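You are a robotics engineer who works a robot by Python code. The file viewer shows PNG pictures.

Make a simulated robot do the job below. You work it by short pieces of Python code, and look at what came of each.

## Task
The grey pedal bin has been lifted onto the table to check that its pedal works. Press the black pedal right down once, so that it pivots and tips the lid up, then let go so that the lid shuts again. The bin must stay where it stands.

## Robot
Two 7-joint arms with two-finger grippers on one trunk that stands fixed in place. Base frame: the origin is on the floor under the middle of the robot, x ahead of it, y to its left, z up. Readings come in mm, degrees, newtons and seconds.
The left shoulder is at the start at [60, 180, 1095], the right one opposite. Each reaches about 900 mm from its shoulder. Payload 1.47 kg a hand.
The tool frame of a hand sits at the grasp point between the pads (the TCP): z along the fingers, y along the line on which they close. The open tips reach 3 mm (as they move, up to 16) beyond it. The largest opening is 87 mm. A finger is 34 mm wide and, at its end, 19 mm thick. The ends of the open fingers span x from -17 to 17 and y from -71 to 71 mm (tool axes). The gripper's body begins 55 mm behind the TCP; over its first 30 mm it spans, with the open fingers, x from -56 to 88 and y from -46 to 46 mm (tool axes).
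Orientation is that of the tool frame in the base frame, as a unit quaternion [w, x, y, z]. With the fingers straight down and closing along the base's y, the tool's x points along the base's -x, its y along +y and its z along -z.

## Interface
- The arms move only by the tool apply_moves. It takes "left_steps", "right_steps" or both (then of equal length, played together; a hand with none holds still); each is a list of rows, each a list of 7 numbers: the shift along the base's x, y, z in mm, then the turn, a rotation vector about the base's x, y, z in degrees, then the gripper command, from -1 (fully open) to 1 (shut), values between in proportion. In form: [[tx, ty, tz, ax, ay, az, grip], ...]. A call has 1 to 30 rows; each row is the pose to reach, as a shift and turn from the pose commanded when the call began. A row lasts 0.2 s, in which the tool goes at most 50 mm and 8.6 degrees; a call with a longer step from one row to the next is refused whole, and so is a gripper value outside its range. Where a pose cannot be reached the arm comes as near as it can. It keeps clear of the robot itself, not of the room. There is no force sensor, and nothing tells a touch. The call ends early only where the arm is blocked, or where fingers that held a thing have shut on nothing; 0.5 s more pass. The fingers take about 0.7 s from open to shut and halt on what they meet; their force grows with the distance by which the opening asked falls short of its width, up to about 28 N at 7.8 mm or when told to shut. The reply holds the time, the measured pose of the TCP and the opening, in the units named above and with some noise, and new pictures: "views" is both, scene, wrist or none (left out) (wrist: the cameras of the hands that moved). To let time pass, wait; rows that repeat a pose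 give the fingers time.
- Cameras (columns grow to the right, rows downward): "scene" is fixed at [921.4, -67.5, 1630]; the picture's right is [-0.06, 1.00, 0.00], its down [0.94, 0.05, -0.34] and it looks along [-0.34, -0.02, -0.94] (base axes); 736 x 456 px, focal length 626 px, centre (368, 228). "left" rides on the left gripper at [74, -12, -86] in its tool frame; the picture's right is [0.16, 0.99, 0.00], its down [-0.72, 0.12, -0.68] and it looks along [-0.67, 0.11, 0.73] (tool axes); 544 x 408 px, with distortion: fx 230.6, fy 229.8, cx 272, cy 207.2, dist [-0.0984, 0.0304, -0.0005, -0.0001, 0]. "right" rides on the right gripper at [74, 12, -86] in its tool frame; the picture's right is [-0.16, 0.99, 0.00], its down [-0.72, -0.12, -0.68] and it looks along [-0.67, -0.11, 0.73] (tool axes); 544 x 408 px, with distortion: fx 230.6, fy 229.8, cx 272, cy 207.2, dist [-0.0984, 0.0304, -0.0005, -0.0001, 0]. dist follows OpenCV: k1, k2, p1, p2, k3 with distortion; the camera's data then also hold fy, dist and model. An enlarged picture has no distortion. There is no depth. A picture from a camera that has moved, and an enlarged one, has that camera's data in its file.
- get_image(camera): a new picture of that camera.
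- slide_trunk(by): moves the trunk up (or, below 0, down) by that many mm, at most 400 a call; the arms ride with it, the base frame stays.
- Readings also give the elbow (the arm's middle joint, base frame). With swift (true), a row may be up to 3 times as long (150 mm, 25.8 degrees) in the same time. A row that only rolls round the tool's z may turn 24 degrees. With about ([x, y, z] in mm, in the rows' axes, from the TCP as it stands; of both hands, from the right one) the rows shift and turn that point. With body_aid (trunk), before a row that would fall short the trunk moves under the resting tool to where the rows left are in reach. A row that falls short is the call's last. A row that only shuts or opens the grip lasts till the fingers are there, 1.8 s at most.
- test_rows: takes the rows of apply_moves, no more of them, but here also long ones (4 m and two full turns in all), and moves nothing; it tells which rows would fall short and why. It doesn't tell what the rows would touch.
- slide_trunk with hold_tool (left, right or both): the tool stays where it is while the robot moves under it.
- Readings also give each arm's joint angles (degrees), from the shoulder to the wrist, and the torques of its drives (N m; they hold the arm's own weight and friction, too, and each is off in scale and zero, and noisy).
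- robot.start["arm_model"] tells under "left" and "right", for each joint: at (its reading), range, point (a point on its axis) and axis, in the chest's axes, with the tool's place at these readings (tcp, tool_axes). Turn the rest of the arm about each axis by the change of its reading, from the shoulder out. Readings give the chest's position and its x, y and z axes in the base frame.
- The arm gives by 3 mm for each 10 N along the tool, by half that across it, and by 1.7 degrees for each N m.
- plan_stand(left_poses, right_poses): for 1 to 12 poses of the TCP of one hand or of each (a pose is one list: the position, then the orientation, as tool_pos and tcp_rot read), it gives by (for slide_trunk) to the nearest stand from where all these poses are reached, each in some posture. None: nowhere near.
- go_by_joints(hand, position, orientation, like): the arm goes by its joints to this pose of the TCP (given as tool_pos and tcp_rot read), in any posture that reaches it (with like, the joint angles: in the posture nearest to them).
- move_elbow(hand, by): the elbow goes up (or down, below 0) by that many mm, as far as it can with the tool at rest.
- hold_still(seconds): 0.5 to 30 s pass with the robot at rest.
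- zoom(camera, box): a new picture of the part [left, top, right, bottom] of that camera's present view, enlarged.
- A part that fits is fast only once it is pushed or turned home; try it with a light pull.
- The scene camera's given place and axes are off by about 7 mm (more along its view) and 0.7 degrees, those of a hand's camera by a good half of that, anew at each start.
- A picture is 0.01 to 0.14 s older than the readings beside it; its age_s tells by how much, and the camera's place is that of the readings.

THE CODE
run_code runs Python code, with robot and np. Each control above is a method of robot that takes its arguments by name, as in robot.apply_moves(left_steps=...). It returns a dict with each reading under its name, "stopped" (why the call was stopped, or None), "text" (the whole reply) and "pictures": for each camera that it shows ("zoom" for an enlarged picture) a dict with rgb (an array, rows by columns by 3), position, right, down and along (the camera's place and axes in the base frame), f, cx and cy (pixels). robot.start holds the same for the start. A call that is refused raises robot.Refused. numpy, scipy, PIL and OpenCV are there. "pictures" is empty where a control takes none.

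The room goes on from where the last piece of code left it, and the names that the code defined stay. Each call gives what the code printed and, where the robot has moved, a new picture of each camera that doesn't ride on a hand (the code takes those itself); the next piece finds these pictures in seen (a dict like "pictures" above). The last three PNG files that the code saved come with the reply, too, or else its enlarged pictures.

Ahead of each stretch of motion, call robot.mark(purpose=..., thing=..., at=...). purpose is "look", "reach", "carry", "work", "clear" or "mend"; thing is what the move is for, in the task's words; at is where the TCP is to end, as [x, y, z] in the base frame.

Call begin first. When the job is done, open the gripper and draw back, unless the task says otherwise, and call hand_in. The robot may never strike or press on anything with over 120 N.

Request:
begin()

```text
The code runs in /workdir/runs/start0.
time_s: 0.0
left_tool_pos: [604.1, 111.3, 1084.6]
left_tcp_rot: [-0.001, 0.0, 1.0, 0.0]
left_width: 87.0
left_joint angles: [-11.9, 36.3, 1.9, 81.6, -22.2, 68.6, 22.9]
left_joint torques: [-5.85, -18.36, 3.39, -7.98, -0.18, 0.09, -0.08]
left_elbow: [299.9, 224.6, 1369.7]
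right_tool_pos: [539.5, -345.7, 997.7]
right_tcp_rot: [0.0, -0.001, 1.0, 0.0]
right_width: 86.7
right_joint angles: [0.5, 28.0, -18.8, 97.8, -13.7, 50.4, -8.4]
right_joint torques: [-5.24, -16.42, 1.9, -6.9, -0.05, 0.24, 0.14]
right_elbow: [261.6, -295.8, 1373.7]
trunk travel left (down, up): [-94.0, 136.0]
chest position: [30.1, 0.1, 1095.7]
chest axes: [[1.0, -0.0002, 0.0], [0.0002, 1.0, 0.0], [0.0, 0.0, 1.0]]
at 0 s; pictures: scene
```

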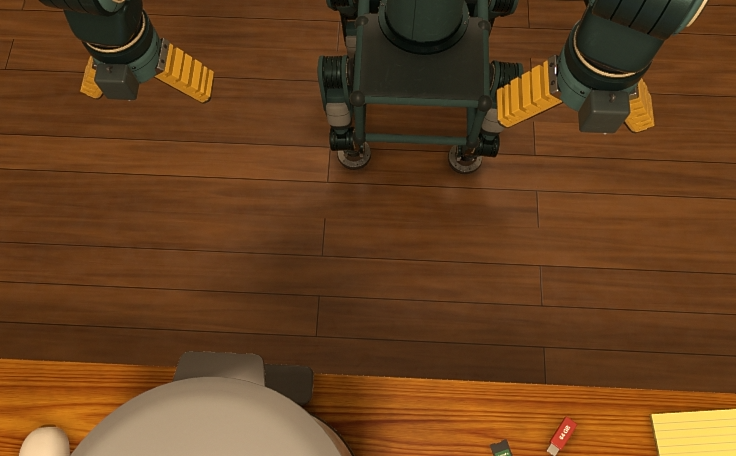

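```python
from PIL import Image
import json
print(robot.start.keys())
print(robot.start['text'])
print(robot.start['arm_model'])
P={}
for c in ['scene','left','right']:
    r=robot.get_image(camera=c)
    p=r['pictures'][c]; P[c]=p
    print(c,{k:v for k,v in p.items() if k!='rgb'})
    Image.fromarray(p['rgb']).resize((p['rgb'].shape[1]*2,p['rgb'].shape[0]*2),Image.LANCZOS).save(c+'.png')
```

```text
dict_keys(['stopped', 'text', 'time_s', 'left_tool_pos', 'left_tcp_rot', 'left_width', 'left_joint angles', 'left_joint torques', 'left_elbow', 'right_tool_pos', 'right_tcp_rot', 'right_width', 'right_joint angles', 'right_joint torques', 'right_elbow', 'trunk travel left (down, up)', 'chest position', 'chest axes', 'pictures', 'arm_model'])
time_s: 0.0
left_tool_pos: [604.1, 111.3, 1084.6]
left_tcp_rot: [-0.001, 0.0, 1.0, 0.0]
left_width: 87.0
left_joint angles: [-11.9, 36.3, 1.9, 81.6, -22.2, 68.6, 22.9]
left_joint torques: [-5.85, -18.36, 3.39, -7.98, -0.18, 0.09, -0.08]
left_elbow: [299.9, 224.6, 1369.7]
right_tool_pos: [539.5, -345.7, 997.7]
right_tcp_rot: [0.0, -0.001, 1.0, 0.0]
right_width: 86.7
right_joint angles: [0.5, 28.0, -18.8, 97.8, -13.7, 50.4, -8.4]
right_joint torques: [-5.24, -16.42, 1.9, -6.9, -0.05, 0.24, 0.14]
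right_elbow: [261.6, -295.8, 1373.7]
trunk travel left (down, up): [-94.0, 136.0]
chest position: [30.1, 0.1, 1095.7]
chest axes: [[1.0, -0.0002, 0.0], [0.0002, 1.0, 0.0], [0.0, 0.0, 1.0]]
{'left': {'at': [-11.94, 36.26, 1.94, 81.64, -22.23, 68.57, 22.92], 'range': [[-129.0, 129.0], [-84.0, 118.0], [-147.0, 147.0], [2.0, 147.0], [-164.0, 164.0], [-115.0, 115.0], [-172.0, 172.0]], 'point': [[30.0, 122.9, -155.6], [30.0, 179.7, 0.0], [93.2, 197.3, 87.3], [269.9, 223.9, 272.8], [379.3, 193.0, 265.8], [575.2, 110.1, 182.4], [575.2, 110.1, 112.4]], 'axis': [[0.0, 0.3429, 0.9394], [0.2069, 0.919, -0.3355], [-0.5786, -0.1616, -0.7995], [0.2335, 0.9064, -0.3522], [-0.8573, 0.3628, 0.3653], [0.3897, 0.921, 0.0], [-0.0001, 0.0001, 1.0]], 'slides': [False, False, False, False, False, False, False], 'tcp': [575.2, 110.1, -10.0], 'tool_axes': [[-1.0, 0.0002, -0.0001], [0.0002, 1.0, -0.0001], [0.0001, -0.0001, -1.0]]}, 'right': {'at': [0.46, 28.03, -18.77, 97.79, -13.67, 50.36, -8.41], 'range': [[-129.0, 129.0], [-84.0, 118.0], [-147.0, 147.0], [2.0, 147.0], [-164.0, 164.0], [-115.0, 115.0], [-172.0, 172.0]], 'point': [[30.0, -122.9, -155.6], [30.0, -179.7, 0.0], [81.3, -213.1, 90.4], [232.3, -297.0, 281.5], [335.9, -321.3, 240.9], [510.0, -347.2, 95.2], [510.0, -347.2, 25.2]], 'axis': [[0.0, 0.3429, -0.9394], [0.008, 0.9393, 0.3429], [0.4699, -0.3062, 0.8279], [0.2916, 0.9391, 0.1818], [0.7618, -0.1131, -0.6379], [0.1467, 0.9892, -0.0002], [0.0001, -0.0002, -1.0]], 'slides': [False, False, False, False, False, False, False], 'tcp': [510.0, -347.2, -97.2], 'tool_axes': [[-1.0, 0.0004, -0.0001], [0.0004, 1.0, -0.0002], [0.0001, -0.0002, -1.0]]}}
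scene {'position': array([ 921.4,  -67.5, 1630. ]), 'right': array([-0.0574,  0.9983,  0.    ]), 'down': array([ 0.9386,  0.054 , -0.3408]), 'along': array([-0.3403, -0.0196, -0.9401]), 'f': 626.4, 'cx': 368.0, 'cy': 228.0, 'age_s': 0.111}
left {'position': array([ 532.6,   99.2, 1171.7]), 'right': array([-1.584e-01,  9.874e-01, -3.000e-04]), 'down': array([0.7234, 0.1162, 0.6805]), 'along': array([ 0.6721,  0.1076, -0.7327]), 'f': 230.6, 'cx': 272.0, 'cy': 207.2, 'fy': 229.8, 'dist': array([-0.0984,  0.0304, -0.0005, -0.0001,  0.    ]), 'model': 'radial', 'age_s': 0.035}
right {'position': array([ 465.2, -336.7, 1082.9]), 'right': array([ 1.596e-01,  9.871e-01, -5.000e-04]), 'down': array([ 0.7239, -0.1166,  0.68  ]), 'along': array([ 0.6713, -0.1089, -0.7331]), 'f': 230.6, 'cx': 272.0, 'cy': 207.2, 'fy': 229.8, 'dist': array([-0.0984,  0.0304, -0.0005, -0.0001,  0.    ]), 'model': 'radial', 'age_s': 0.024}
at 0 s; pictures: scene.png, left.png, right.png
```

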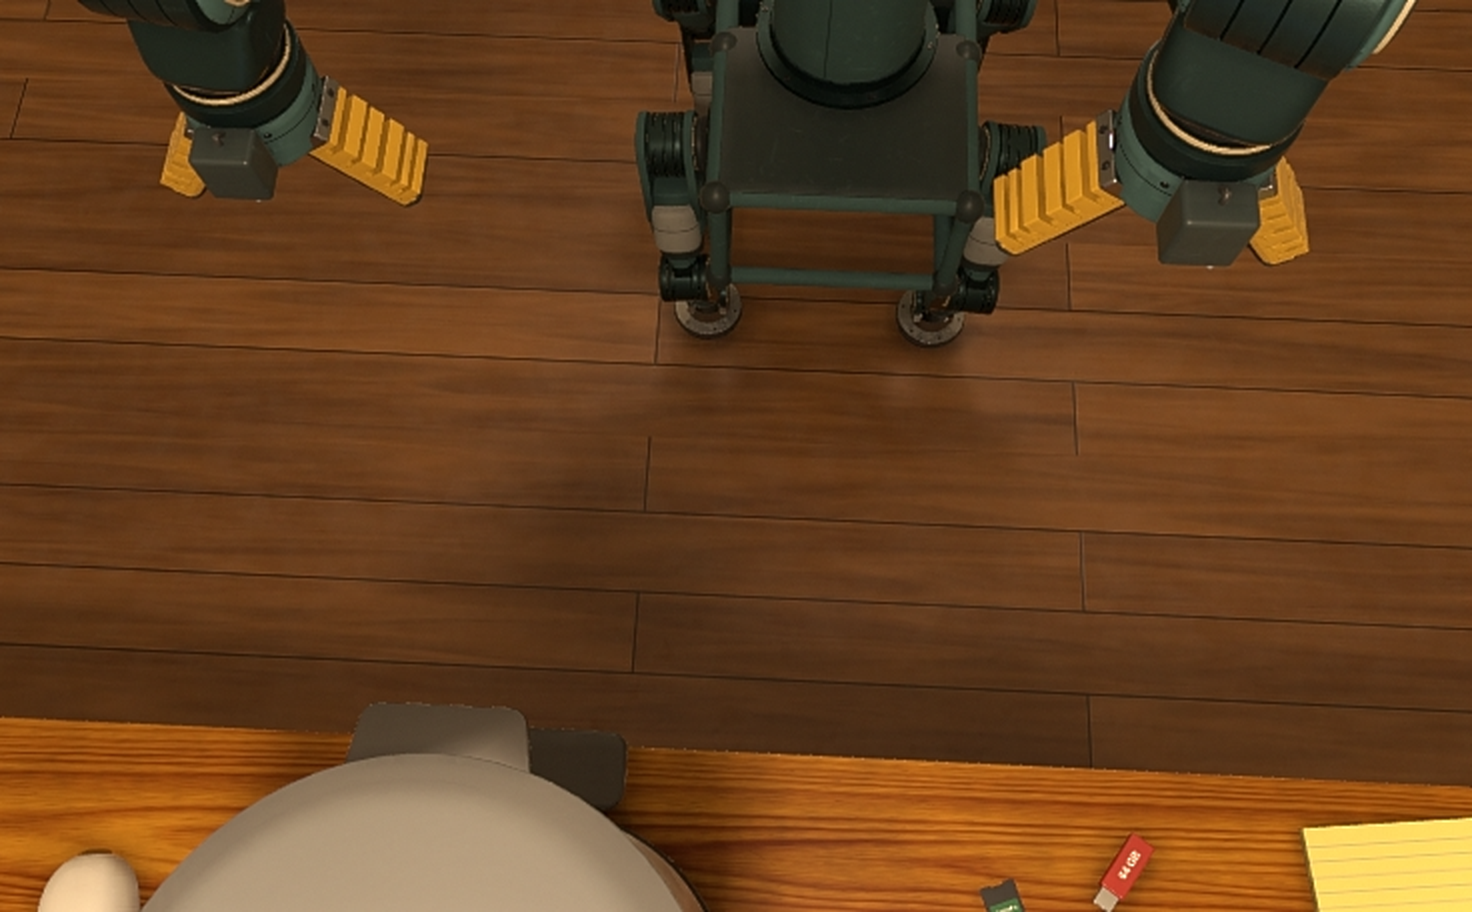

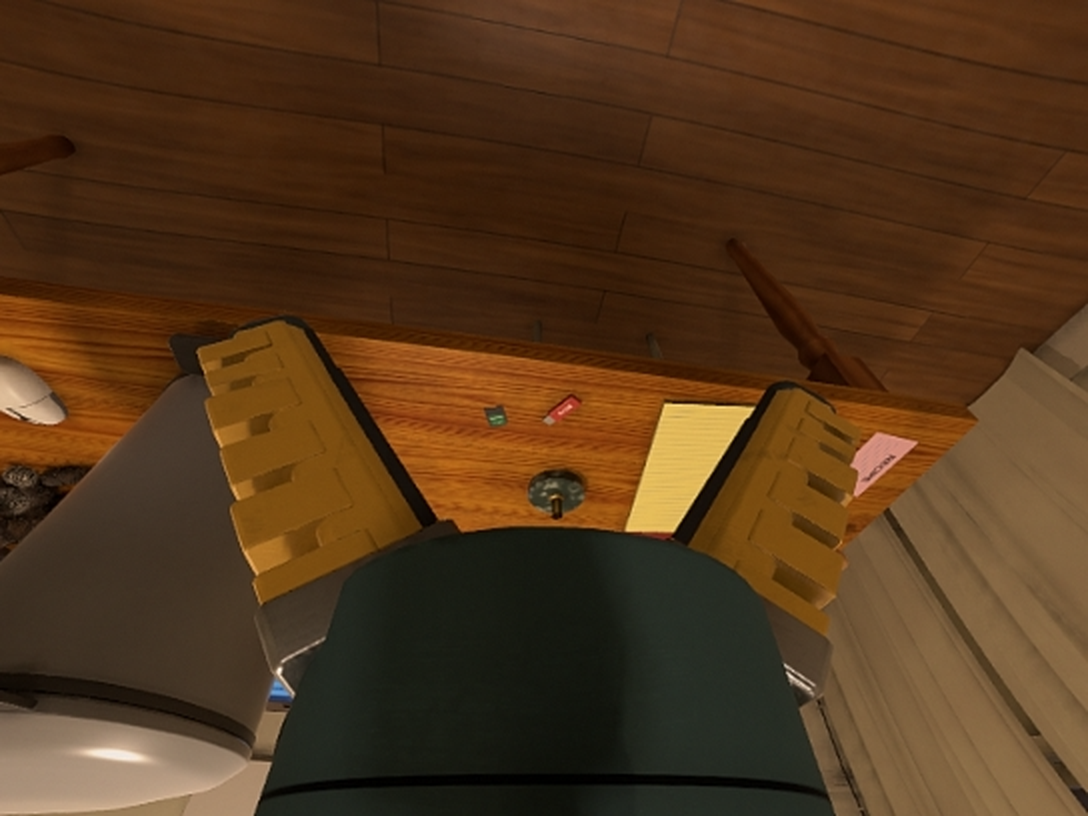

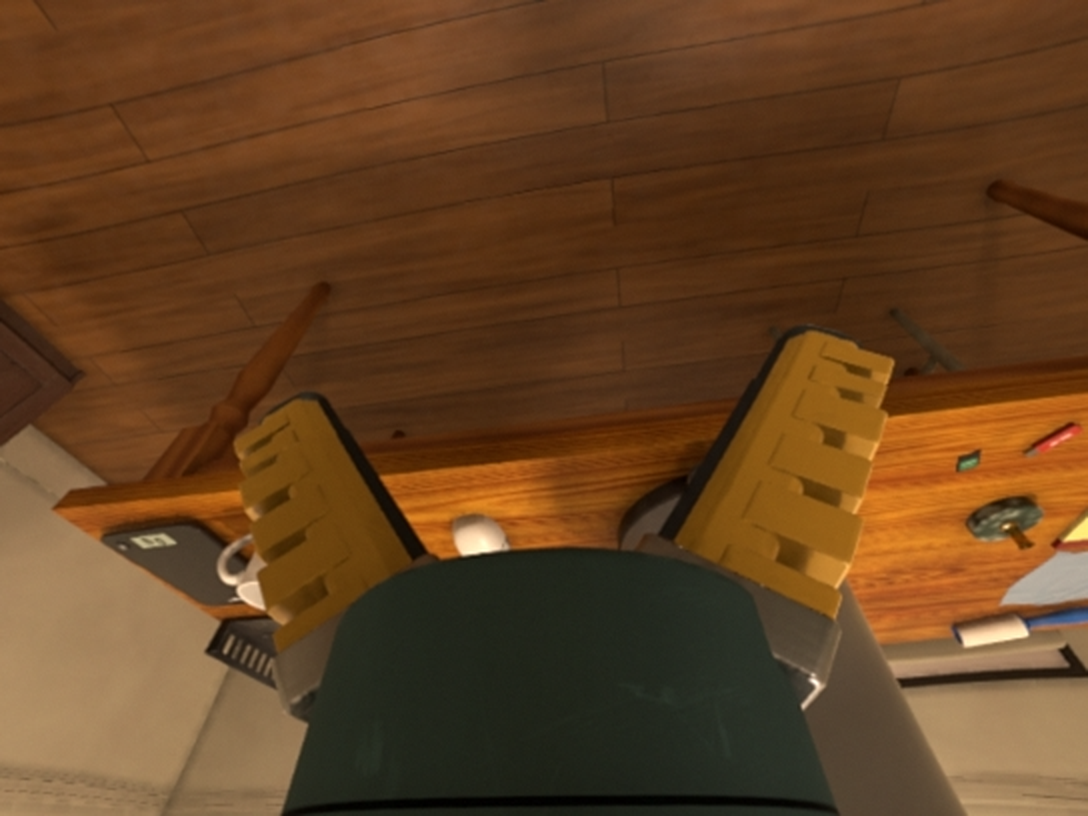

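```python
import cv2
def ray(p,u,v):
    if 'dist' in p and p.get('dist') is not None:
        K=np.array([[p['f'],0,p['cx']],[0,p.get('fy',p['f']),p['cy']],[0,0,1]])
        x,y=cv2.undistortPointsIter(np.array([[[u,v]]],float),K,np.array(p['dist'],float),None,None,(3,100,1e-9))[0,0]
    else:
        x,y=(u-p['cx'])/p['f'],(v-p['cy'])/p['f']
    d=x*p['right']+y*p['down']+p['along']
    return np.array(p['position'],float),d/np.linalg.norm(d)
def tri(*rs):
    A=np.zeros((3,3));b=np.zeros(3)
    for o,d in rs:
        M=np.eye(3)-np.outer(d,d);A+=M;b+=M@o
    X=np.linalg.solve(A,b)
    return X.round(1),[round(float(np.linalg.norm(np.cross(X-o,d))),1) for o,d in rs]
def onz(r,z):
    o,d=r;return (o+d*(z-o[2])/d[2]).round(1)
def proj(p,X):
    X=np.array(X,float)-p['position']
    x,y,z=X@p['right'],X@p['down'],X@p['along']
    x/=z;y/=z
    if p.get('dist') is not None:
        k1,k2,p1,p2,k3=p['dist'];r2=x*x+y*y;s=1+k1*r2+k2*r2*r2
        x,y=x*s+2*p1*x*y+p2*(r2+2*x*x),y*s+p1*(r2+2*y*y)+2*p2*x*y
    return np.array([p['cx']+p['f']*x,p['cy']+p.get('fy',p['f'])*y])
S,L,R=P['scene'],P['left'],P['right']
print('usb',tri(ray(S,1128/2,865/2),ray(L,566/2,406/2),ray(R,1058/2,436/2)))
print('sd',tri(ray(S,1003/2,900/2),ray(L,496/2,416/2),ray(R,968/2,461/2)))
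Z={}
for n,c,b in [('s','scene',[150,330,370,456]),('l','left',[50,130,170,220]),('r','right',[280,190,400,280])]:
    r=robot.zoom(camera=c,box=b);Z[n]=r['pictures']['zoom'];print(Z[n]['rgb'].shape)
    Image.fromarray(Z[n]['rgb']).save('z'+n+'.png')
```

```text
usb (array([887.1, 182.2, 758.4]), [11.3, 5.2, 11.0])
sd (array([914.6,  99.4, 758.9]), [11.9, 6.8, 12.5])
(456, 736, 3)
(410, 544, 3)
(410, 544, 3)
at 0 s; pictures: zs.png, zl.png, zr.png
```

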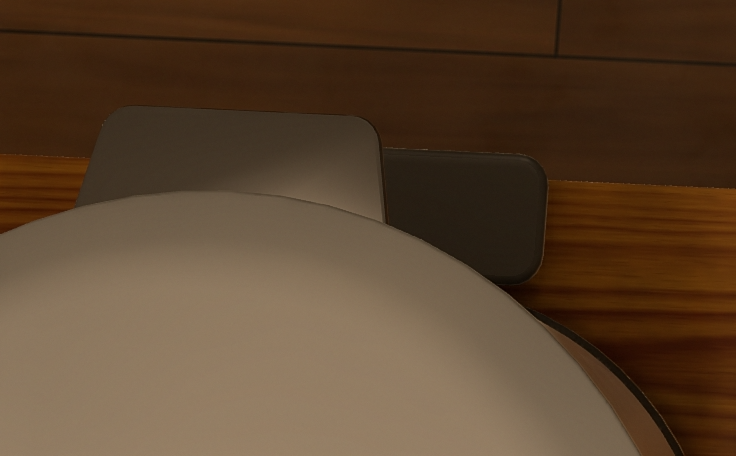

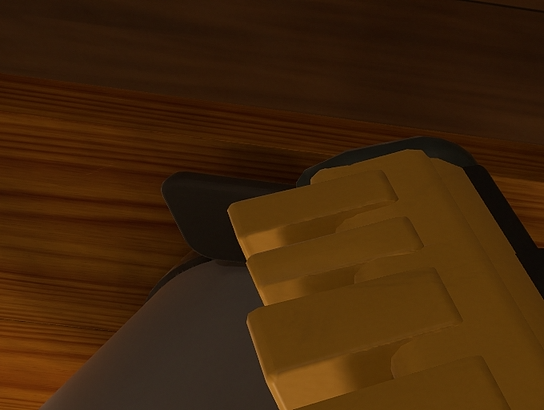

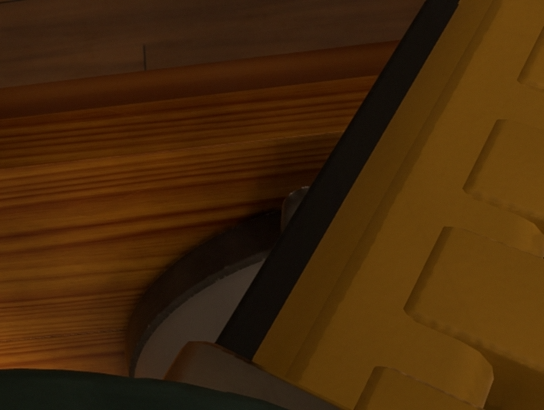

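```python
for n in Z: print(n,{k:v for k,v in Z[n].items() if k!='rgb'})
zs,zl,zr=Z['s'],Z['l'],Z['r']
for z in [758,780,800]:
    print(z,'scene pedal FL',onz(ray(zs,548,155),z),'BL',onz(ray(zs,540,286),z),'front hidden',onz(ray(zs,385,149),z))
    print('   left cam FR',onz(ray(zl,160,171),z),'BR',onz(ray(zl,197,257),z), 'right cam', onz(ray(zr,290,187),z))
print('edge',[onz(ray(S,u,v),758) for u,v in [(0,359),(368,376),(735,393)]])
print('edge L',[onz(ray(L,u/2,v/2),758) for u,v in [(0,292),(500,350),(970,420)]])
print('edge R',[onz(ray(R,u/2,v/2),758) for u,v in [(55,508),(550,455),(1000,400)]])
for z in [1000,1050,1100,1150]:
    print(z,'tab',onz(ray(zs,112,104),z),onz(ray(zs,378,116),z),'lid front',onz(ray(zs,230,192),z))
for n,c,b in [('l2','left',[0,280,170,408]),('l3','left',[220,170,380,290]),('r2','right',[424,180,544,270])]:
    r=robot.zoom(camera=c,box=b);Z[n]=r['pictures']['zoom'];print(Z[n]['rgb'].shape)
    Image.fromarray(Z[n]['rgb']).resize((1088,820),Image.LANCZOS).save('z'+n+'.png')
```

```text
s {'position': array([ 921.4,  -67.5, 1630. ]), 'right': array([-0.0574,  0.9983,  0.    ]), 'down': array([ 0.9386,  0.054 , -0.3408]), 'along': array([-0.3403, -0.0196, -0.9401]), 'f': 2095.7, 'cx': 729.3, 'cy': -306.8, 'age_s': 0.111}
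l {'position': array([ 532.6,   99.2, 1171.7]), 'right': array([-1.584e-01,  9.874e-01, -3.000e-04]), 'down': array([0.7234, 0.1162, 0.6805]), 'along': array([ 0.6721,  0.1076, -0.7327]), 'f': 924.4, 'cx': 960.9, 'cy': 344.0, 'age_s': 0.035}
r {'position': array([ 465.2, -336.7, 1082.9]), 'right': array([ 1.596e-01,  9.871e-01, -5.000e-04]), 'down': array([ 0.7239, -0.1166,  0.68  ]), 'along': array([ 0.6713, -0.1089, -0.7331]), 'f': 1002.9, 'cx': -34.7, 'cy': 78.1, 'age_s': 0.024}
758 scene pedal FL [ 811.  -148.3  758. ] BL [ 862.8 -147.   758. ] front hidden [ 812.4 -215.3  758. ]
   left cam FR [ 856.9 -271.1  758. ] BR [ 914.3 -274.4  758. ] right cam [ 860.1 -239.1  758. ]
780 scene pedal FL [ 813.8 -146.3  780. ] BL [ 864.3 -145.   780. ] front hidden [ 815.2 -211.5  780. ]
   left cam FR [ 839.6 -251.4  780. ] BR [ 894.  -254.5  780. ] right cam [ 833.4 -245.7  780. ]
800 scene pedal FL [ 816.3 -144.4  800. ] BL [ 865.7 -143.2  800. ] front hidden [ 817.7 -208.1  800. ]
   left cam FR [ 824.  -233.5  800. ] BR [ 875.6 -236.5  800. ] right cam [ 809.1 -251.7  800. ]
edge [array([ 826.3, -580.3,  758. ]), array([820.1, -73.3, 758. ]), array([814.1, 423.2, 758. ])]
edge L [array([ 829.6, -431. ,  758. ]), array([825.1,  97.6, 758. ]), array([832.7, 720.7, 758. ])]
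edge R [array([  827.2, -1045.5,   758. ]), array([ 821.2, -388. ,  758. ]), array([816.4,  70.5, 758. ])]
1000 tab [ 834.2 -257.1 1000. ] [ 833.2 -177.4 1000. ] lid front [ 857.7 -218.4 1000. ]
1050 tab [ 841.1 -242.1 1050. ] [ 840.2 -168.7 1050. ] lid front [ 862.8 -206.4 1050. ]
1100 tab [ 848. -227. 1100.] [ 847.2 -160.  1100. ] lid front [ 867.8 -194.4 1100. ]
1150 tab [ 854.9 -212.  1150. ] [ 854.2 -151.3 1150. ] lid front [ 872.9 -182.5 1150. ]
(410, 544, 3)
(410, 544, 3)
(410, 544, 3)
at 0 s; pictures: zl2.png, zl3.png, zr2.png
```

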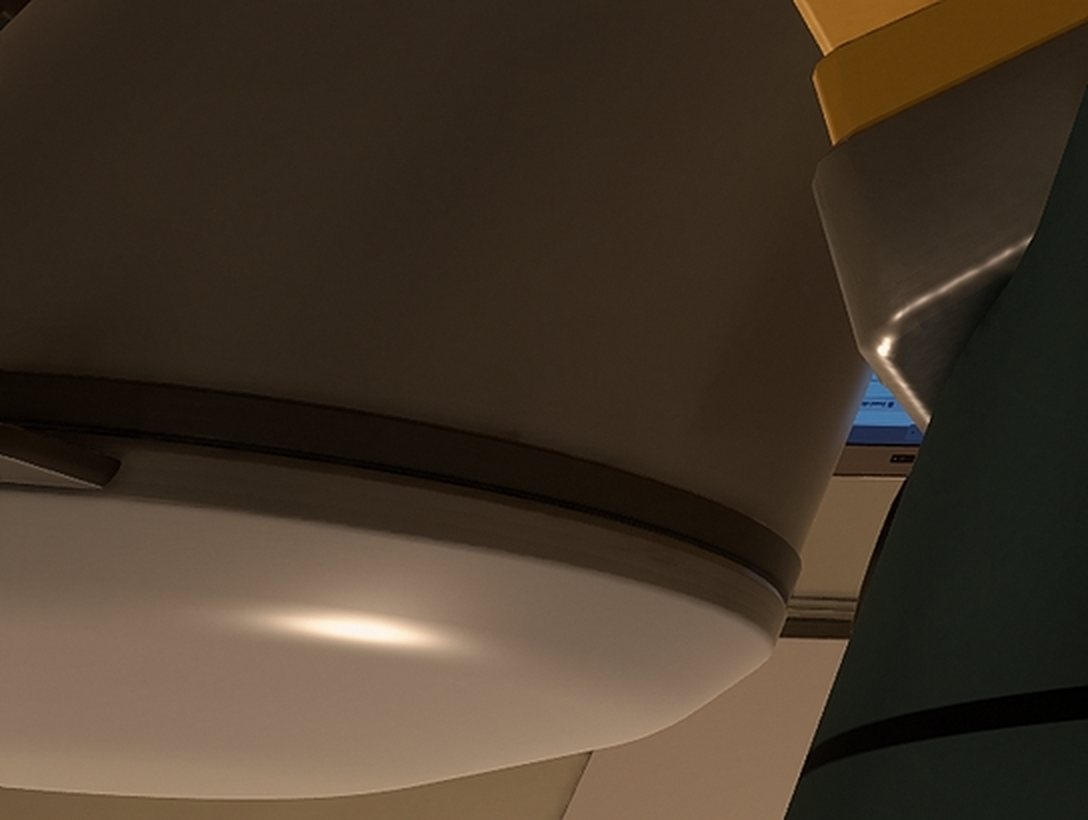

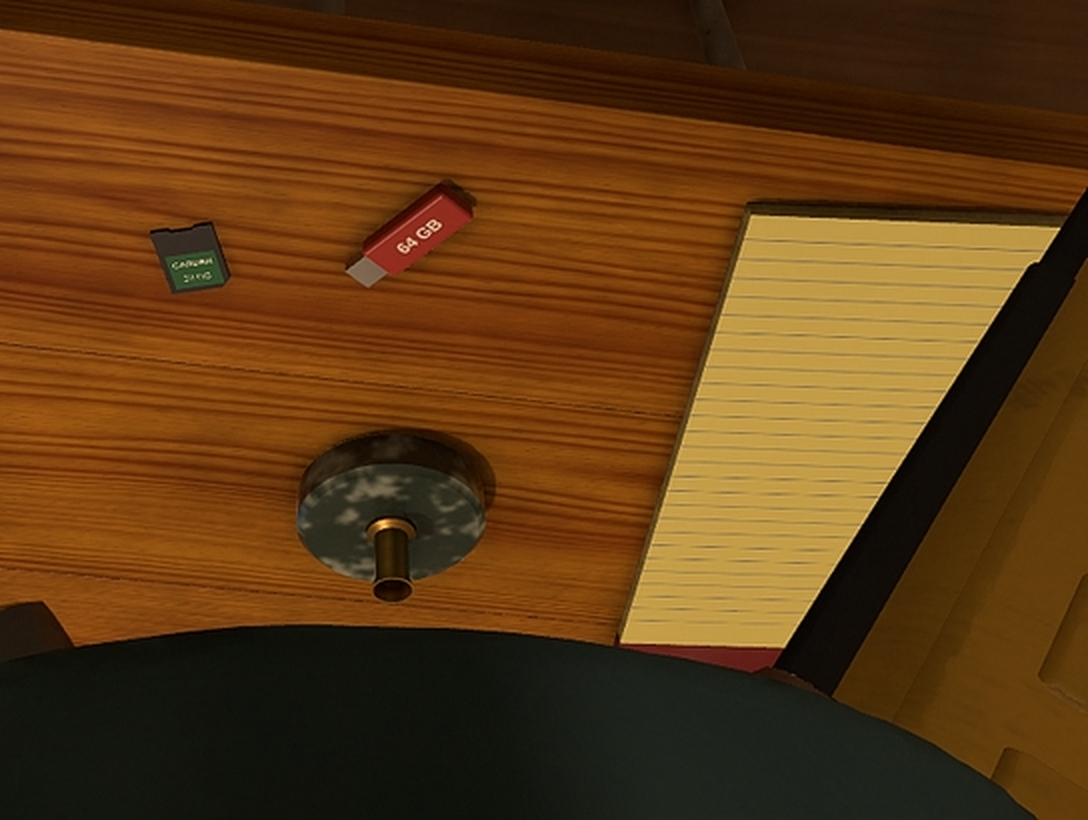

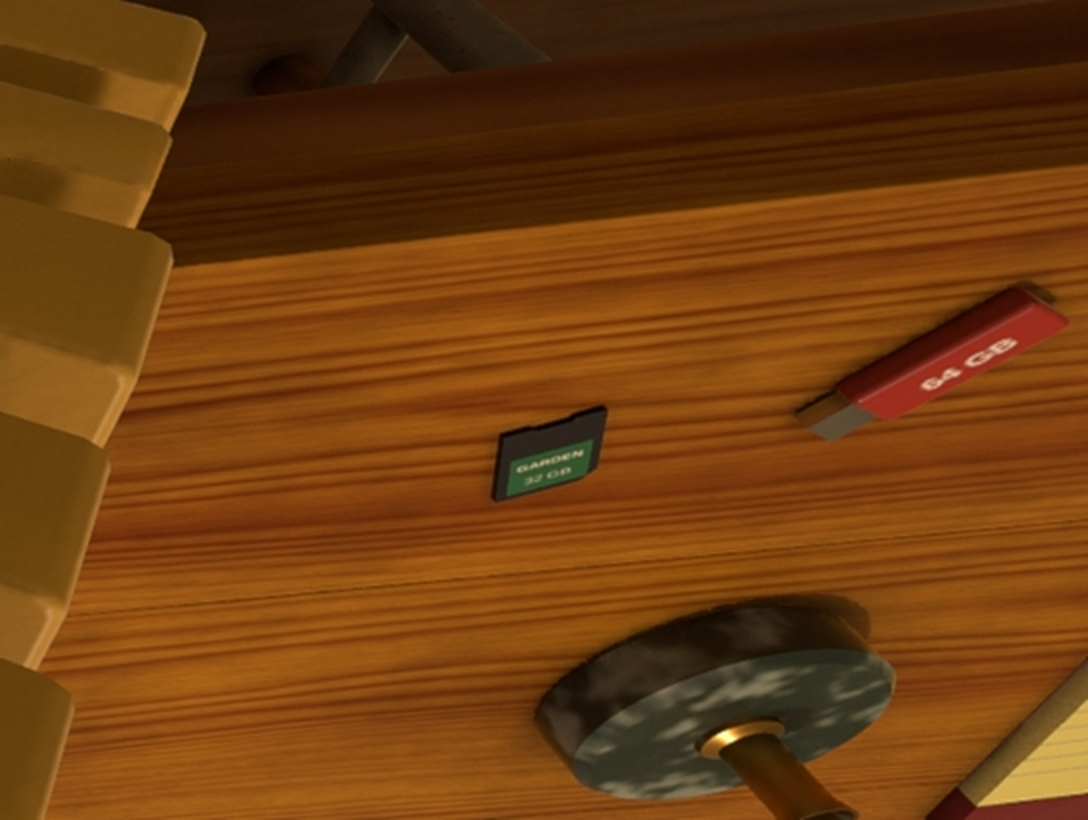

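```python
for n,p,pts in [('S',S,[(650,437),(645,511),(638,594),(633,673),(1073,382),(1078,455),(1081,533),(1084,610),(1088,696),(657,363)]),
 ('L',L,[(381,65),(383,125),(385,173),(387,220),(388,259),(391,297),(651,117),(640,163),(625,212),(617,250),(605,290),(668,56)]),
 ('R',R,[(604,63),(607,122),(612,180),(614,225),(619,270),(620,305),(623,342),(624,370),(900,80),(885,138),(868,190),(857,235),(845,277),(836,310)])]:
    for u,v in pts: print(n,u,v,onz(ray(p,u/2,v/2),0))
for n,c,b in [('s2','scene',[470,350,670,456]),('s3','scene',[480,30,670,150]),('s4','scene',[60,10,240,125])]:
    r=robot.zoom(camera=c,box=b);Z[n]=r['pictures']['zoom'];print(Z[n]['rgb'].shape)
    Image.fromarray(Z[n]['rgb']).resize((1472,912),Image.LANCZOS).save('z'+n+'.png')
```

```text
S 650 437 [ 310.2 -222.6    0. ]
S 645 511 [ 418.1 -220.7    0. ]
S 638 594 [ 533.9 -220.5    0. ]
S 633 673 [ 639.2 -218.1    0. ]
S 1073 382 [192.9 367.9   0. ]
S 1078 455 [302.7 371.1   0. ]
S 1081 533 [415.3 371.2   0. ]
S 1084 610 [521.6 371.3   0. ]
S 1088 696 [635.1 372.2   0. ]
S 657 363 [ 197.4 -221.7    0. ]
L 381 65 [ 668.  -226.7    0. ]
L 383 125 [ 783.6 -228.2    0. ]
L 385 173 [ 888.3 -228.6    0. ]
L 387 220 [1003.3 -229.4    0. ]
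L 388 259 [1110.2 -232.3    0. ]
L 391 297 [1225.5 -230.2    0. ]
L 651 117 [675.4 362.9   0. ]
L 640 163 [773.6 365.9   0. ]
L 625 212 [891.7 361.5   0. ]
L 617 250 [992.1 367.1   0. ]
L 605 290 [1111.1  364.1    0. ]
L 668 56 [559.1 364.4   0. ]
R 604 63 [ 558.2 -234.9    0. ]
R 607 122 [ 662.4 -237.5    0. ]
R 612 180 [ 779.9 -235.7    0. ]
R 614 225 [ 882.2 -238.2    0. ]
R 619 270 [ 998.4 -233.3    0. ]
R 620 305 [1098.5 -236.4    0. ]
R 623 342 [1217.5 -234.3    0. ]
R 624 370 [1317.4 -236.     0. ]
R 900 80 [665.8 352.9   0. ]
R 885 138 [770.7 356.6   0. ]
R 868 190 [878.7 350.7   0. ]
R 857 235 [986.2 354.    0. ]
R 845 277 [1099.1  353.1    0. ]
R 836 310 [1198.3  354.     0. ]
(456, 736, 3)
(456, 736, 3)
(456, 736, 3)
at 0 s; pictures: zs2.png, zs3.png, zs4.png
```

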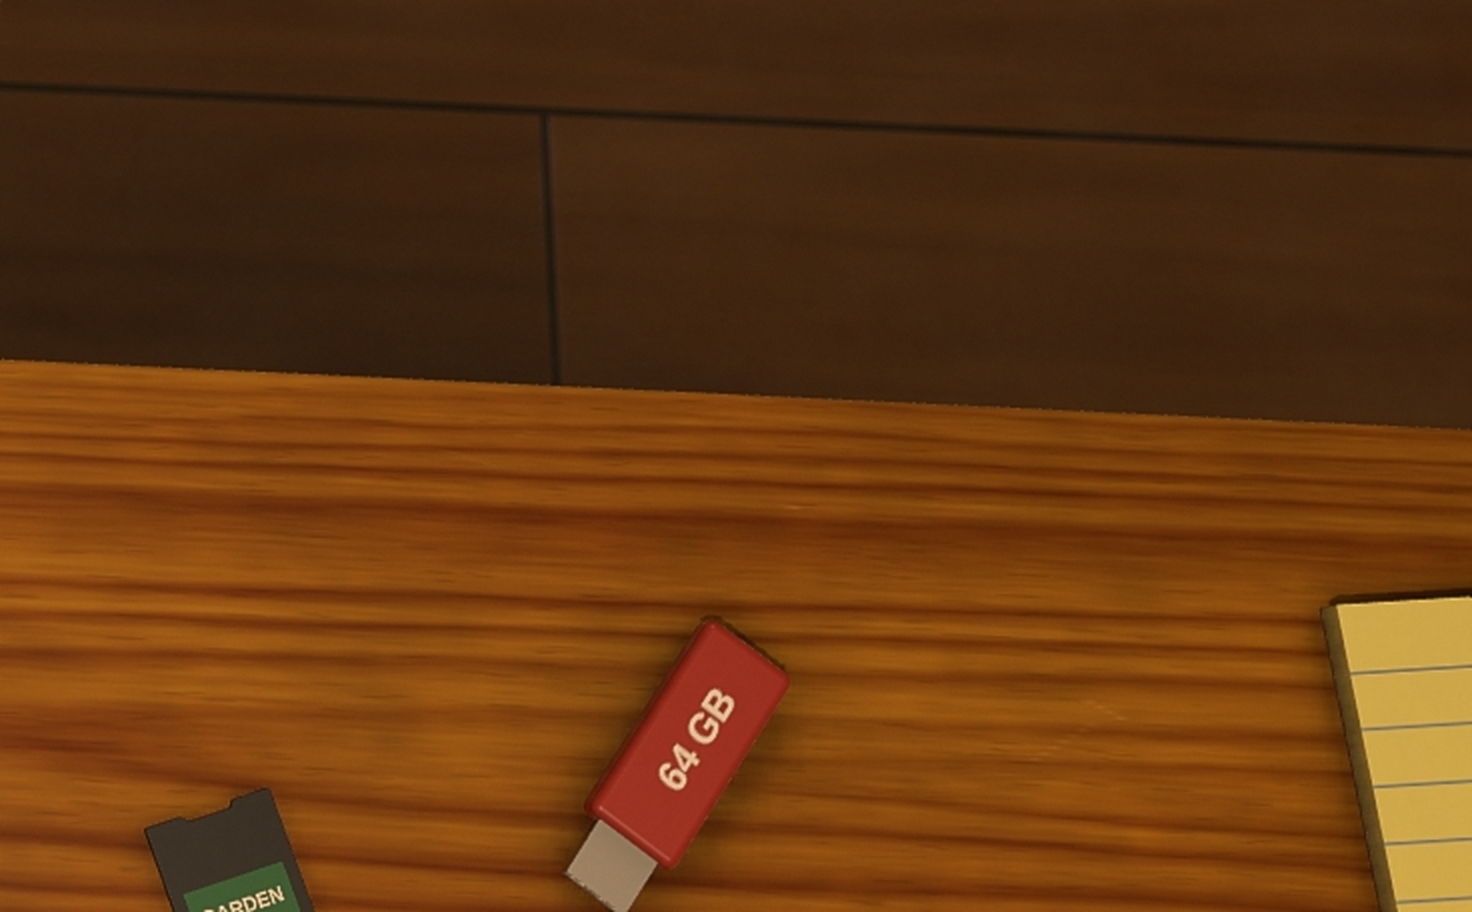

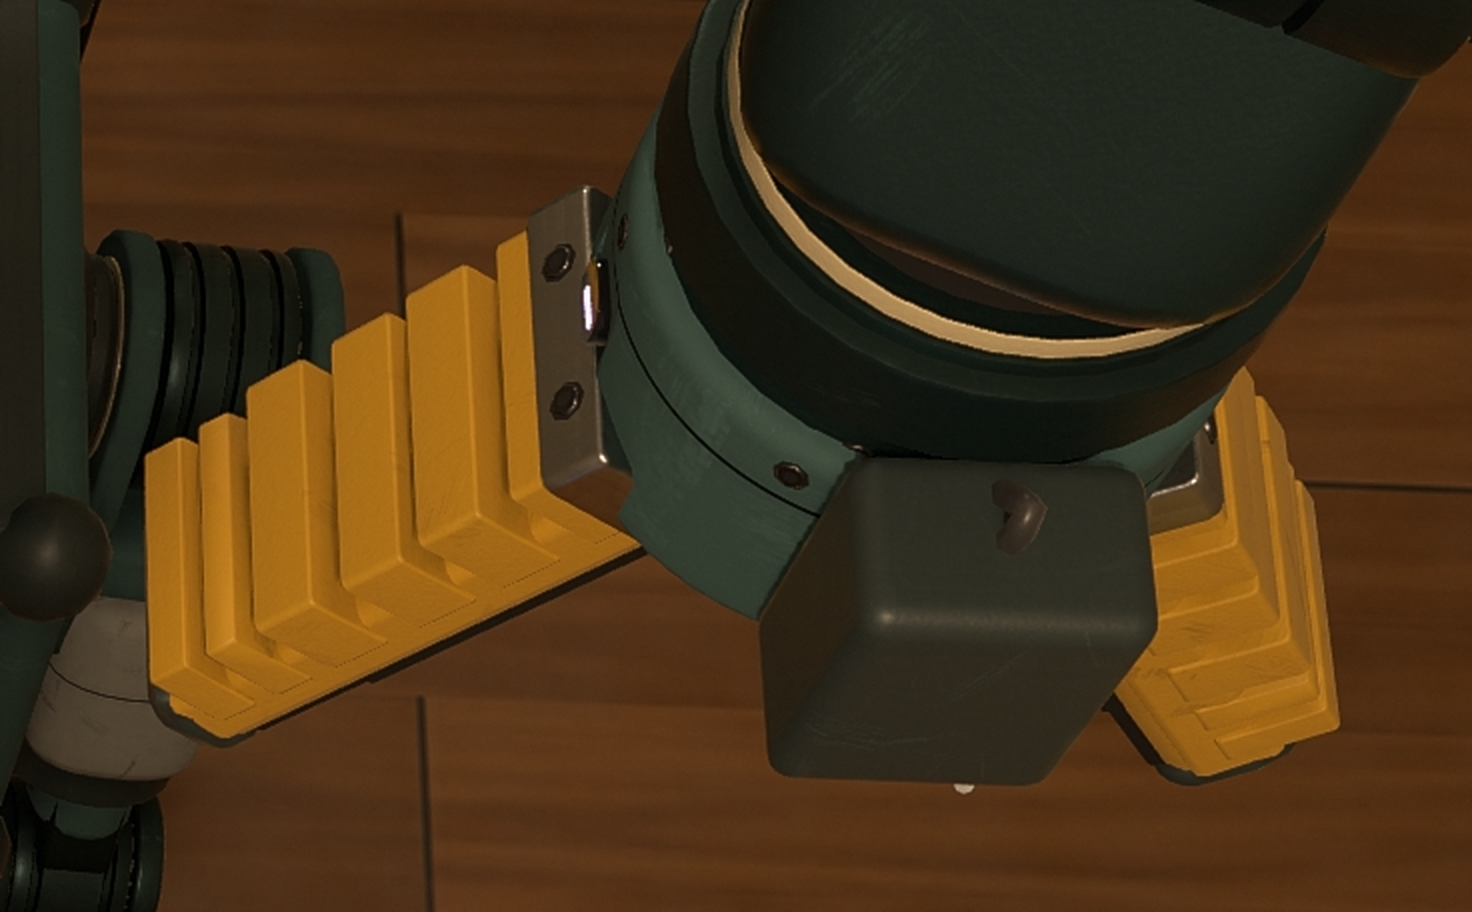

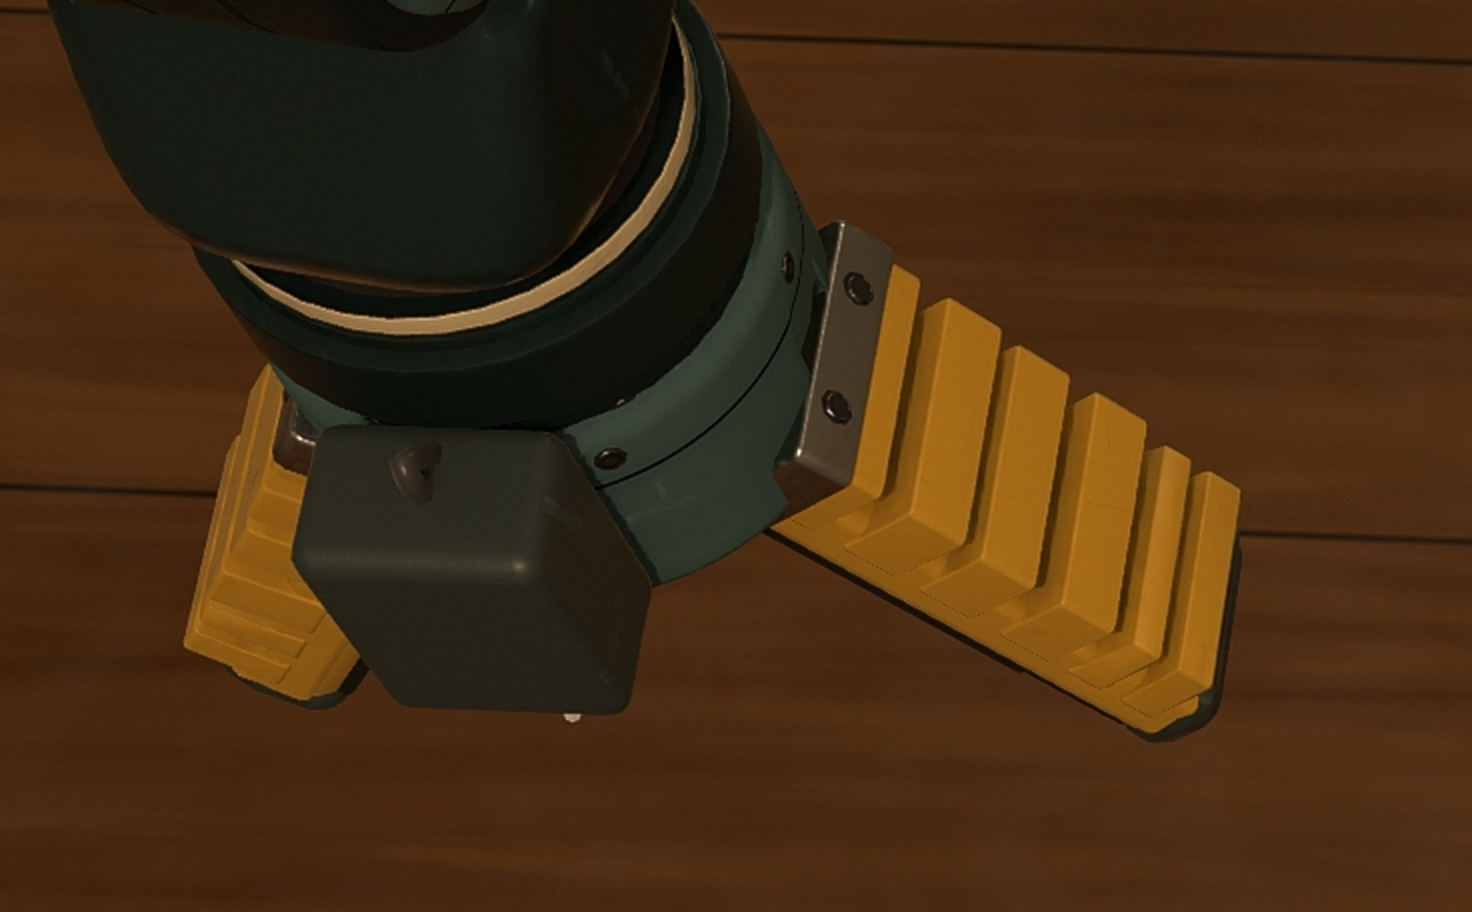

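```python
from scipy.spatial.transform import Rotation as Rot
from scipy.optimize import least_squares
def Rc(p): return np.array([p['right'],p['down'],p['along']]).T
def corr(p,c):
    q=dict(p);M=Rc(p);q['position']=p['position']+M@c[:3]
    M=M@Rot.from_rotvec(np.radians(c[3:])).as_matrix()
    q['right'],q['down'],q['along']=M.T;return q
# obs: name -> list of (cam, pic, u,v, sigma), zfix
h=lambda c,p,u,v,s:(c,p,u/2,v/2,s)
F={
'sd1':([h(0,Z['s2'],144,828,1),h(1,Z['l3'],150,234,1),h(2,Z['r2'],501,436,1)],None),
'sd2':([h(0,Z['s2'],270,788,1),h(1,Z['l3'],212,224,1),h(2,Z['r2'],607,408,1)],None),
'usb':([h(0,Z['s2'],697,740,1),h(1,Z['l3'],420,236,1),h(2,Z['r2'],969,365,1)],None),
'usb2':([h(0,Z['s2'],565,873,1),h(1,Z['l3'],346,271,1),h(2,Z['r2'],810,428,1.5)],None),
'pad':([h(0,Z['s2'],1336,604,1),h(1,Z['l3'],750,213,1)],None),
'pen':([h(1,Z['l3'],392,530,1.5),h(2,Z['r2'],742,742,2)],None),
'f1':([h(0,S,638,594,.7),h(2,R,604,63,.7)],0),
'f2':([h(0,S,633,673,.7),h(1,L,381,65,.7),h(2,R,607,122,.7)],0),
'f3':([h(1,L,383,125,.7),h(2,R,612,180,.7)],0),
'f4':([h(1,L,385,173,.7),h(2,R,614,225,.7)],0),
'f5':([h(1,L,387,220,.7),h(2,R,619,270,.7)],0),
'f6':([h(1,L,388,259,.7),h(2,R,620,305,.7)],0),
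'f7':([h(1,L,391,297,.7),h(2,R,623,342,.7)],0),
'g1':([h(0,S,1084,610,.7),h(1,L,668,56,.7)],0),
'g2':([h(0,Z['s2'],544,112,1),h(1,L,651,117,.7),h(2,R,900,80,.7)],0),
'g3':([h(1,L,640,163,.7),h(2,R,885,138,.7)],0),
'g4':([h(1,L,625,212,.7),h(2,R,868,190,.7)],0),
'g5':([h(1,L,617,250,.7),h(2,R,857,235,.7)],0),
'g6':([h(1,L,605,290,.7),h(2,R,845,277,.7)],0),
}
def ba(F):
    names=list(F)
    X0=[tri(*[ray(p,u,v) for c,p,u,v,s in F[n][0]])[0] for n in names]
    def res(x):
        C=x[:18].reshape(3,6);X=x[18:].reshape(-1,3);r=[]
        r+=list(C[0]/[4,4,7,.4,.4,.4]);r+=list(C[1]/[2.3,2.3,3,.25,.25,.25]);r+=list(C[2]/[2.3,2.3,3,.25,.25,.25])
        for n,Xi in zip(names,X):
            for c,p,u,v,s in F[n][0]: r+=list((proj(corr(p,C[c]),Xi)-[u,v])/s)
            if F[n][1] is not None: r.append((Xi[2]-F[n][1])/1)
        return np.array(r)
    o=least_squares(res,np.r_[np.zeros(18),np.ravel(X0)])
    print('cost',o.cost,len(o.fun))
    return o.x[:18].reshape(3,6),dict(zip(names,o.x[18:].reshape(-1,3).round(1)))
C,XX=ba(F);print(C.round(2));print(XX)
cs,cl,cr=corr(zs,C[0]),corr(zl,C[1]),corr(zr,C[2])
for z in [780,790,800]:
    print(z,'scene pedal FL',onz(ray(cs,548,155),z),'BL',onz(ray(cs,540,286),z),'front hidden',onz(ray(cs,385,149),z))
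    print('   left cam FR',onz(ray(cl,160,171),z),'BR',onz(ray(cl,197,257),z), 'right cam', onz(ray(cr,290,187),z))
print('tab/lid junction',tri(ray(cs,384,222),ray(corr(Z['l2'],C[1]),103/2,487/2)))
# fingertips in scene
for n,pp,T in [('s3',[(228,745),(1195,783)],robot.start['left_tool_pos']),('s4',[(318,708),(1162,740)],robot.start['right_tool_pos'])]:
    print(T,[onz(ray(corr(Z[n],C[0]),u/2,v/2),T[2]-1) for u,v in pp])
```

```text
cost 13.235096995856066 119
[[-2.38  4.35 -3.49 -0.72 -0.24  0.65]
 [-0.57 -1.78 -1.73  0.19  0.04 -0.12]
 [ 1.62  0.55 -0.75  0.01  0.18  0.05]]
{'sd1': array([917.5,  84.9, 749.1]), 'sd2': array([909.5, 107.7, 749.1]), 'usb': array([897.6, 183.5, 755.7]), 'usb2': array([921.2, 159.5, 753.9]), 'pad': array([868.4, 301. , 754.1]), 'pen': array([1055.1,  201.2,  770.9]), 'f1': array([ 559.3, -230.2,   -0. ]), 'f2': array([ 6.637e+02, -2.299e+02, -1.000e-01]), 'f3': array([ 779.2, -230.4,    0. ]), 'f4': array([ 882.9, -231.6,   -0. ]), 'f5': array([ 9.980e+02, -2.293e+02,  1.000e-01]), 'f6': array([1101.6, -231.7,    0. ]), 'f7': array([1218.5, -229.5,    0. ]), 'g1': array([553.2, 360.1,  -0. ]), 'g2': array([6.651e+02, 3.596e+02, 2.000e-01]), 'g3': array([768.9, 363.2,   0. ]), 'g4': array([881.7, 359. ,  -0. ]), 'g5': array([986.2, 363.1,  -0. ]), 'g6': array([1101.7,  361.7,   -0. ])}
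780 scene pedal FL [ 829.4 -153.6  780. ] BL [ 880.  -152.8  780. ] front hidden [ 830.2 -219.   780. ]
   left cam FR [ 836.4 -252.   780. ] BR [ 890.6 -254.8  780. ] right cam [ 835.1 -242.3  780. ]
790 scene pedal FL [ 830.6 -152.6  790. ] BL [ 880.5 -151.8  790. ] front hidden [ 831.3 -217.3  790. ]
   left cam FR [ 828.6 -243.   790. ] BR [ 881.4 -245.8  790. ] right cam [ 822.9 -245.3  790. ]
800 scene pedal FL [ 831.7 -151.6  800. ] BL [ 881.1 -150.9  800. ] front hidden [ 832.4 -215.5  800. ]
   left cam FR [ 820.8 -234.1  800. ] BR [ 872.2 -236.8  800. ] right cam [ 810.7 -248.4  800. ]
tab/lid junction (array([ 884.7, -160.4, 1104.4]), [0.2, 0.2])
[604.1, 111.3, 1084.6] [array([ 626.5,   49. , 1083.6]), array([ 626.5,  172.6, 1083.6])]
[539.5, -345.7, 997.7] [array([ 562.3, -406.8,  996.7]), array([ 562.2, -282.3,  996.7])]
at 0 s; pictures: none, as the robot has not moved
```

```python
cS,cL,cR=corr(S,C[0]),corr(L,C[1]),corr(R,C[2])
print('edge',[onz(ray(cS,u,v),747) for u,v in [(0,359),(368,376),(735,393)]])
def circ(pts):
    pts=np.array(pts)[:,:2];A=np.c_[2*pts,np.ones(len(pts))];s=np.linalg.lstsq(A,(pts**2).sum(1),rcond=None)[0]
    return s[:2].round(1),round(float(np.sqrt(s[2]+s[:2]@s[:2])),1)
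lid=[onz(ray(cs,u,v),1105) for u,v in [(0,234),(77,206),(210,191),(384,222),(500,285),(580,360),(638,455)]]+[onz(ray(cS,142/2,910/2),1105),onz(ray(cS,230/2,820/2),1105)]
print('lid',circ(lid))
base=[onz(ray(cs,u,v),765) for u,v in [(540,310),(600,349),(650,403),(683,455)]]+[onz(ray(cr,u,v),765) for u,v in [(268,250),(200,278),(150,330),(135,372)]]
print('base',circ(base),base)
for z in [1140,1150,1170]: print('box bottom',onz(ray(corr(Z['s3'],C[0]),900/2,780/2),z), onz(ray(corr(Z['s3'],C[0]),1010/2,625/2),z+45))
def quat(Rm): x,y,z,w=Rm.as_quat();return [w,x,y,z]
def rot(q): return Rot.from_quat([q[1],q[2],q[3],q[0]])
p0=np.array(robot.start['right_tool_pos']);R0=rot(robot.start['right_tcp_rot'])
for th in [30,35,40,45]:
    rows=[list(np.array(t)-p0)+[0,-th,0,1] for t in [(835,-199,845),(850,-199,810),(850,-199,770)]]
    print(th,(Rot.from_rotvec(np.radians([0,-th,0]))*R0).as_matrix()[:,2].round(2),robot.test_rows(right_steps=rows)['text'])
```

```text
edge [array([ 836.8, -596.9,  747. ]), array([835.6, -80.9, 747. ]), array([834.6, 420.2, 747. ])]
lid (array([1003.3, -198.4]), 124.6)
base (array([1009.5, -193.4]), 123.8) [array([ 888.3, -153.6,  765. ]), array([ 901.9, -128.7,  765. ]), array([ 921.2, -107.8,  765. ]), array([939.7, -93.8, 765. ]), array([ 901.9, -246. ,  765. ]), array([ 920.8, -280.7,  765. ]), array([ 966.1, -308.6,  765. ]), array([1009.4, -319. ,  765. ])]
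box bottom [ 658.5  113.9 1140. ] [ 664.1  110.  1185. ]
box bottom [ 664.   110.2 1150. ] [ 670.  106. 1195.]
box bottom [ 674.9  102.7 1170. ] [ 681.7   97.9 1215. ]
30 [ 0.5   0.   -0.87] right hand would fall short: row 3 (row 3: the arm is stretched; short by 30.0 mm and 0.0 degrees; the last pose is in reach with the trunk moved by -50.0 mm; with body_aid the robot looks for a place from which the rows are in reach)
35 [ 0.57  0.   -0.82] every row is in reach
40 [ 0.64 -0.   -0.77] every row is in reach
45 [ 0.71  0.   -0.71] every row is in reach
at 0 s; pictures: scene
```

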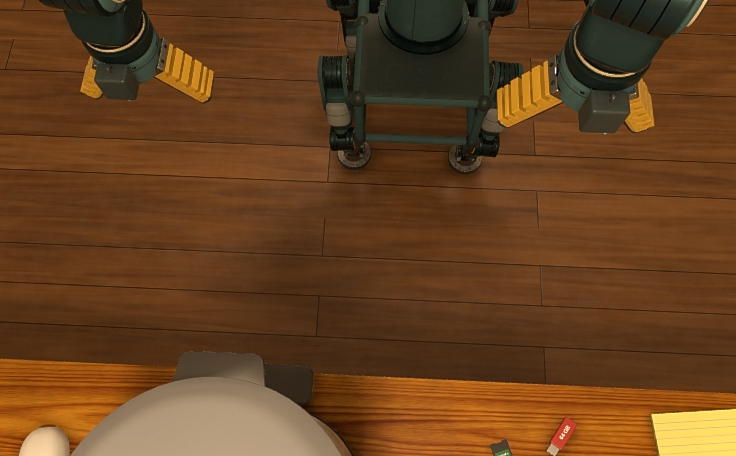

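```python
TH=42
tgt=np.array([822,-199,836.])
N=13
rows=[]
for i in range(1,N+1):
    s=0.5-0.5*np.cos(np.pi*i/N)
    rows.append(list((tgt-p0)*s)+[0,-TH*s,0,min(1,-1+2*i/7)])
print(robot.test_rows(right_steps=rows)['text'])
robot.mark(purpose="reach",thing="black pedal",at=list(tgt))
r=robot.apply_moves(right_steps=rows,views="both")
print(r['text']);r1=r
cmd=tgt.copy()
R1=r['pictures']['right']
Image.fromarray(R1['rgb']).resize((1088,816),Image.LANCZOS).save('r1.png')
Z['s5']=robot.zoom(camera='scene',box=[170,280,370,420])['pictures']['zoom']
Z['l5']=robot.zoom(camera='left',box=[20,120,150,220])['pictures']['zoom']
def sv(p,n,g=0.7):
    a=(255*(p['rgb']/255.)**g).astype(np.uint8);Image.fromarray(a).resize((a.shape[1]*2,a.shape[0]*2),Image.LANCZOS).save(n+'.png')
sv(Z['s5'],'s5');sv(Z['l5'],'l5')
```

```text
every row is in reach
time_s: 3.1
left_tool_pos: [604.2, 111.2, 1084.6]
left_tcp_rot: [-0.001, 0.0, 1.0, 0.0]
left_width: 87.0
left_joint angles: [-12.0, 36.3, 1.9, 81.6, -22.2, 68.6, 22.9]
left_joint torques: [-5.68, -18.18, 3.14, -7.82, -0.15, 0.09, -0.06]
left_elbow: [299.9, 224.6, 1369.7]
right_tool_pos: [823.4, -200.2, 835.9]
right_tcp_rot: [0.359, -0.001, 0.933, -0.001]
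right_width: 0.0
right_joint angles: [-3.0, 71.8, -17.4, 59.6, -9.2, 6.6, 4.8]
right_joint torques: [-8.57, -25.97, 0.16, -8.11, 0.02, -0.71, 0.18]
right_elbow: [418.3, -198.5, 1172.7]
right joints allow a turn about the tool's z of: [230.0, -220.0]
trunk travel left (down, up): [-94.0, 136.0]
chest position: [30.2, 0.1, 1095.7]
chest axes: [[1.0, 0.0, -0.0001], [0.0, 1.0, 0.0001], [0.0001, -0.0001, 1.0]]
at 3 s; pictures: scene, r1.png, s5.png, l5.png
```

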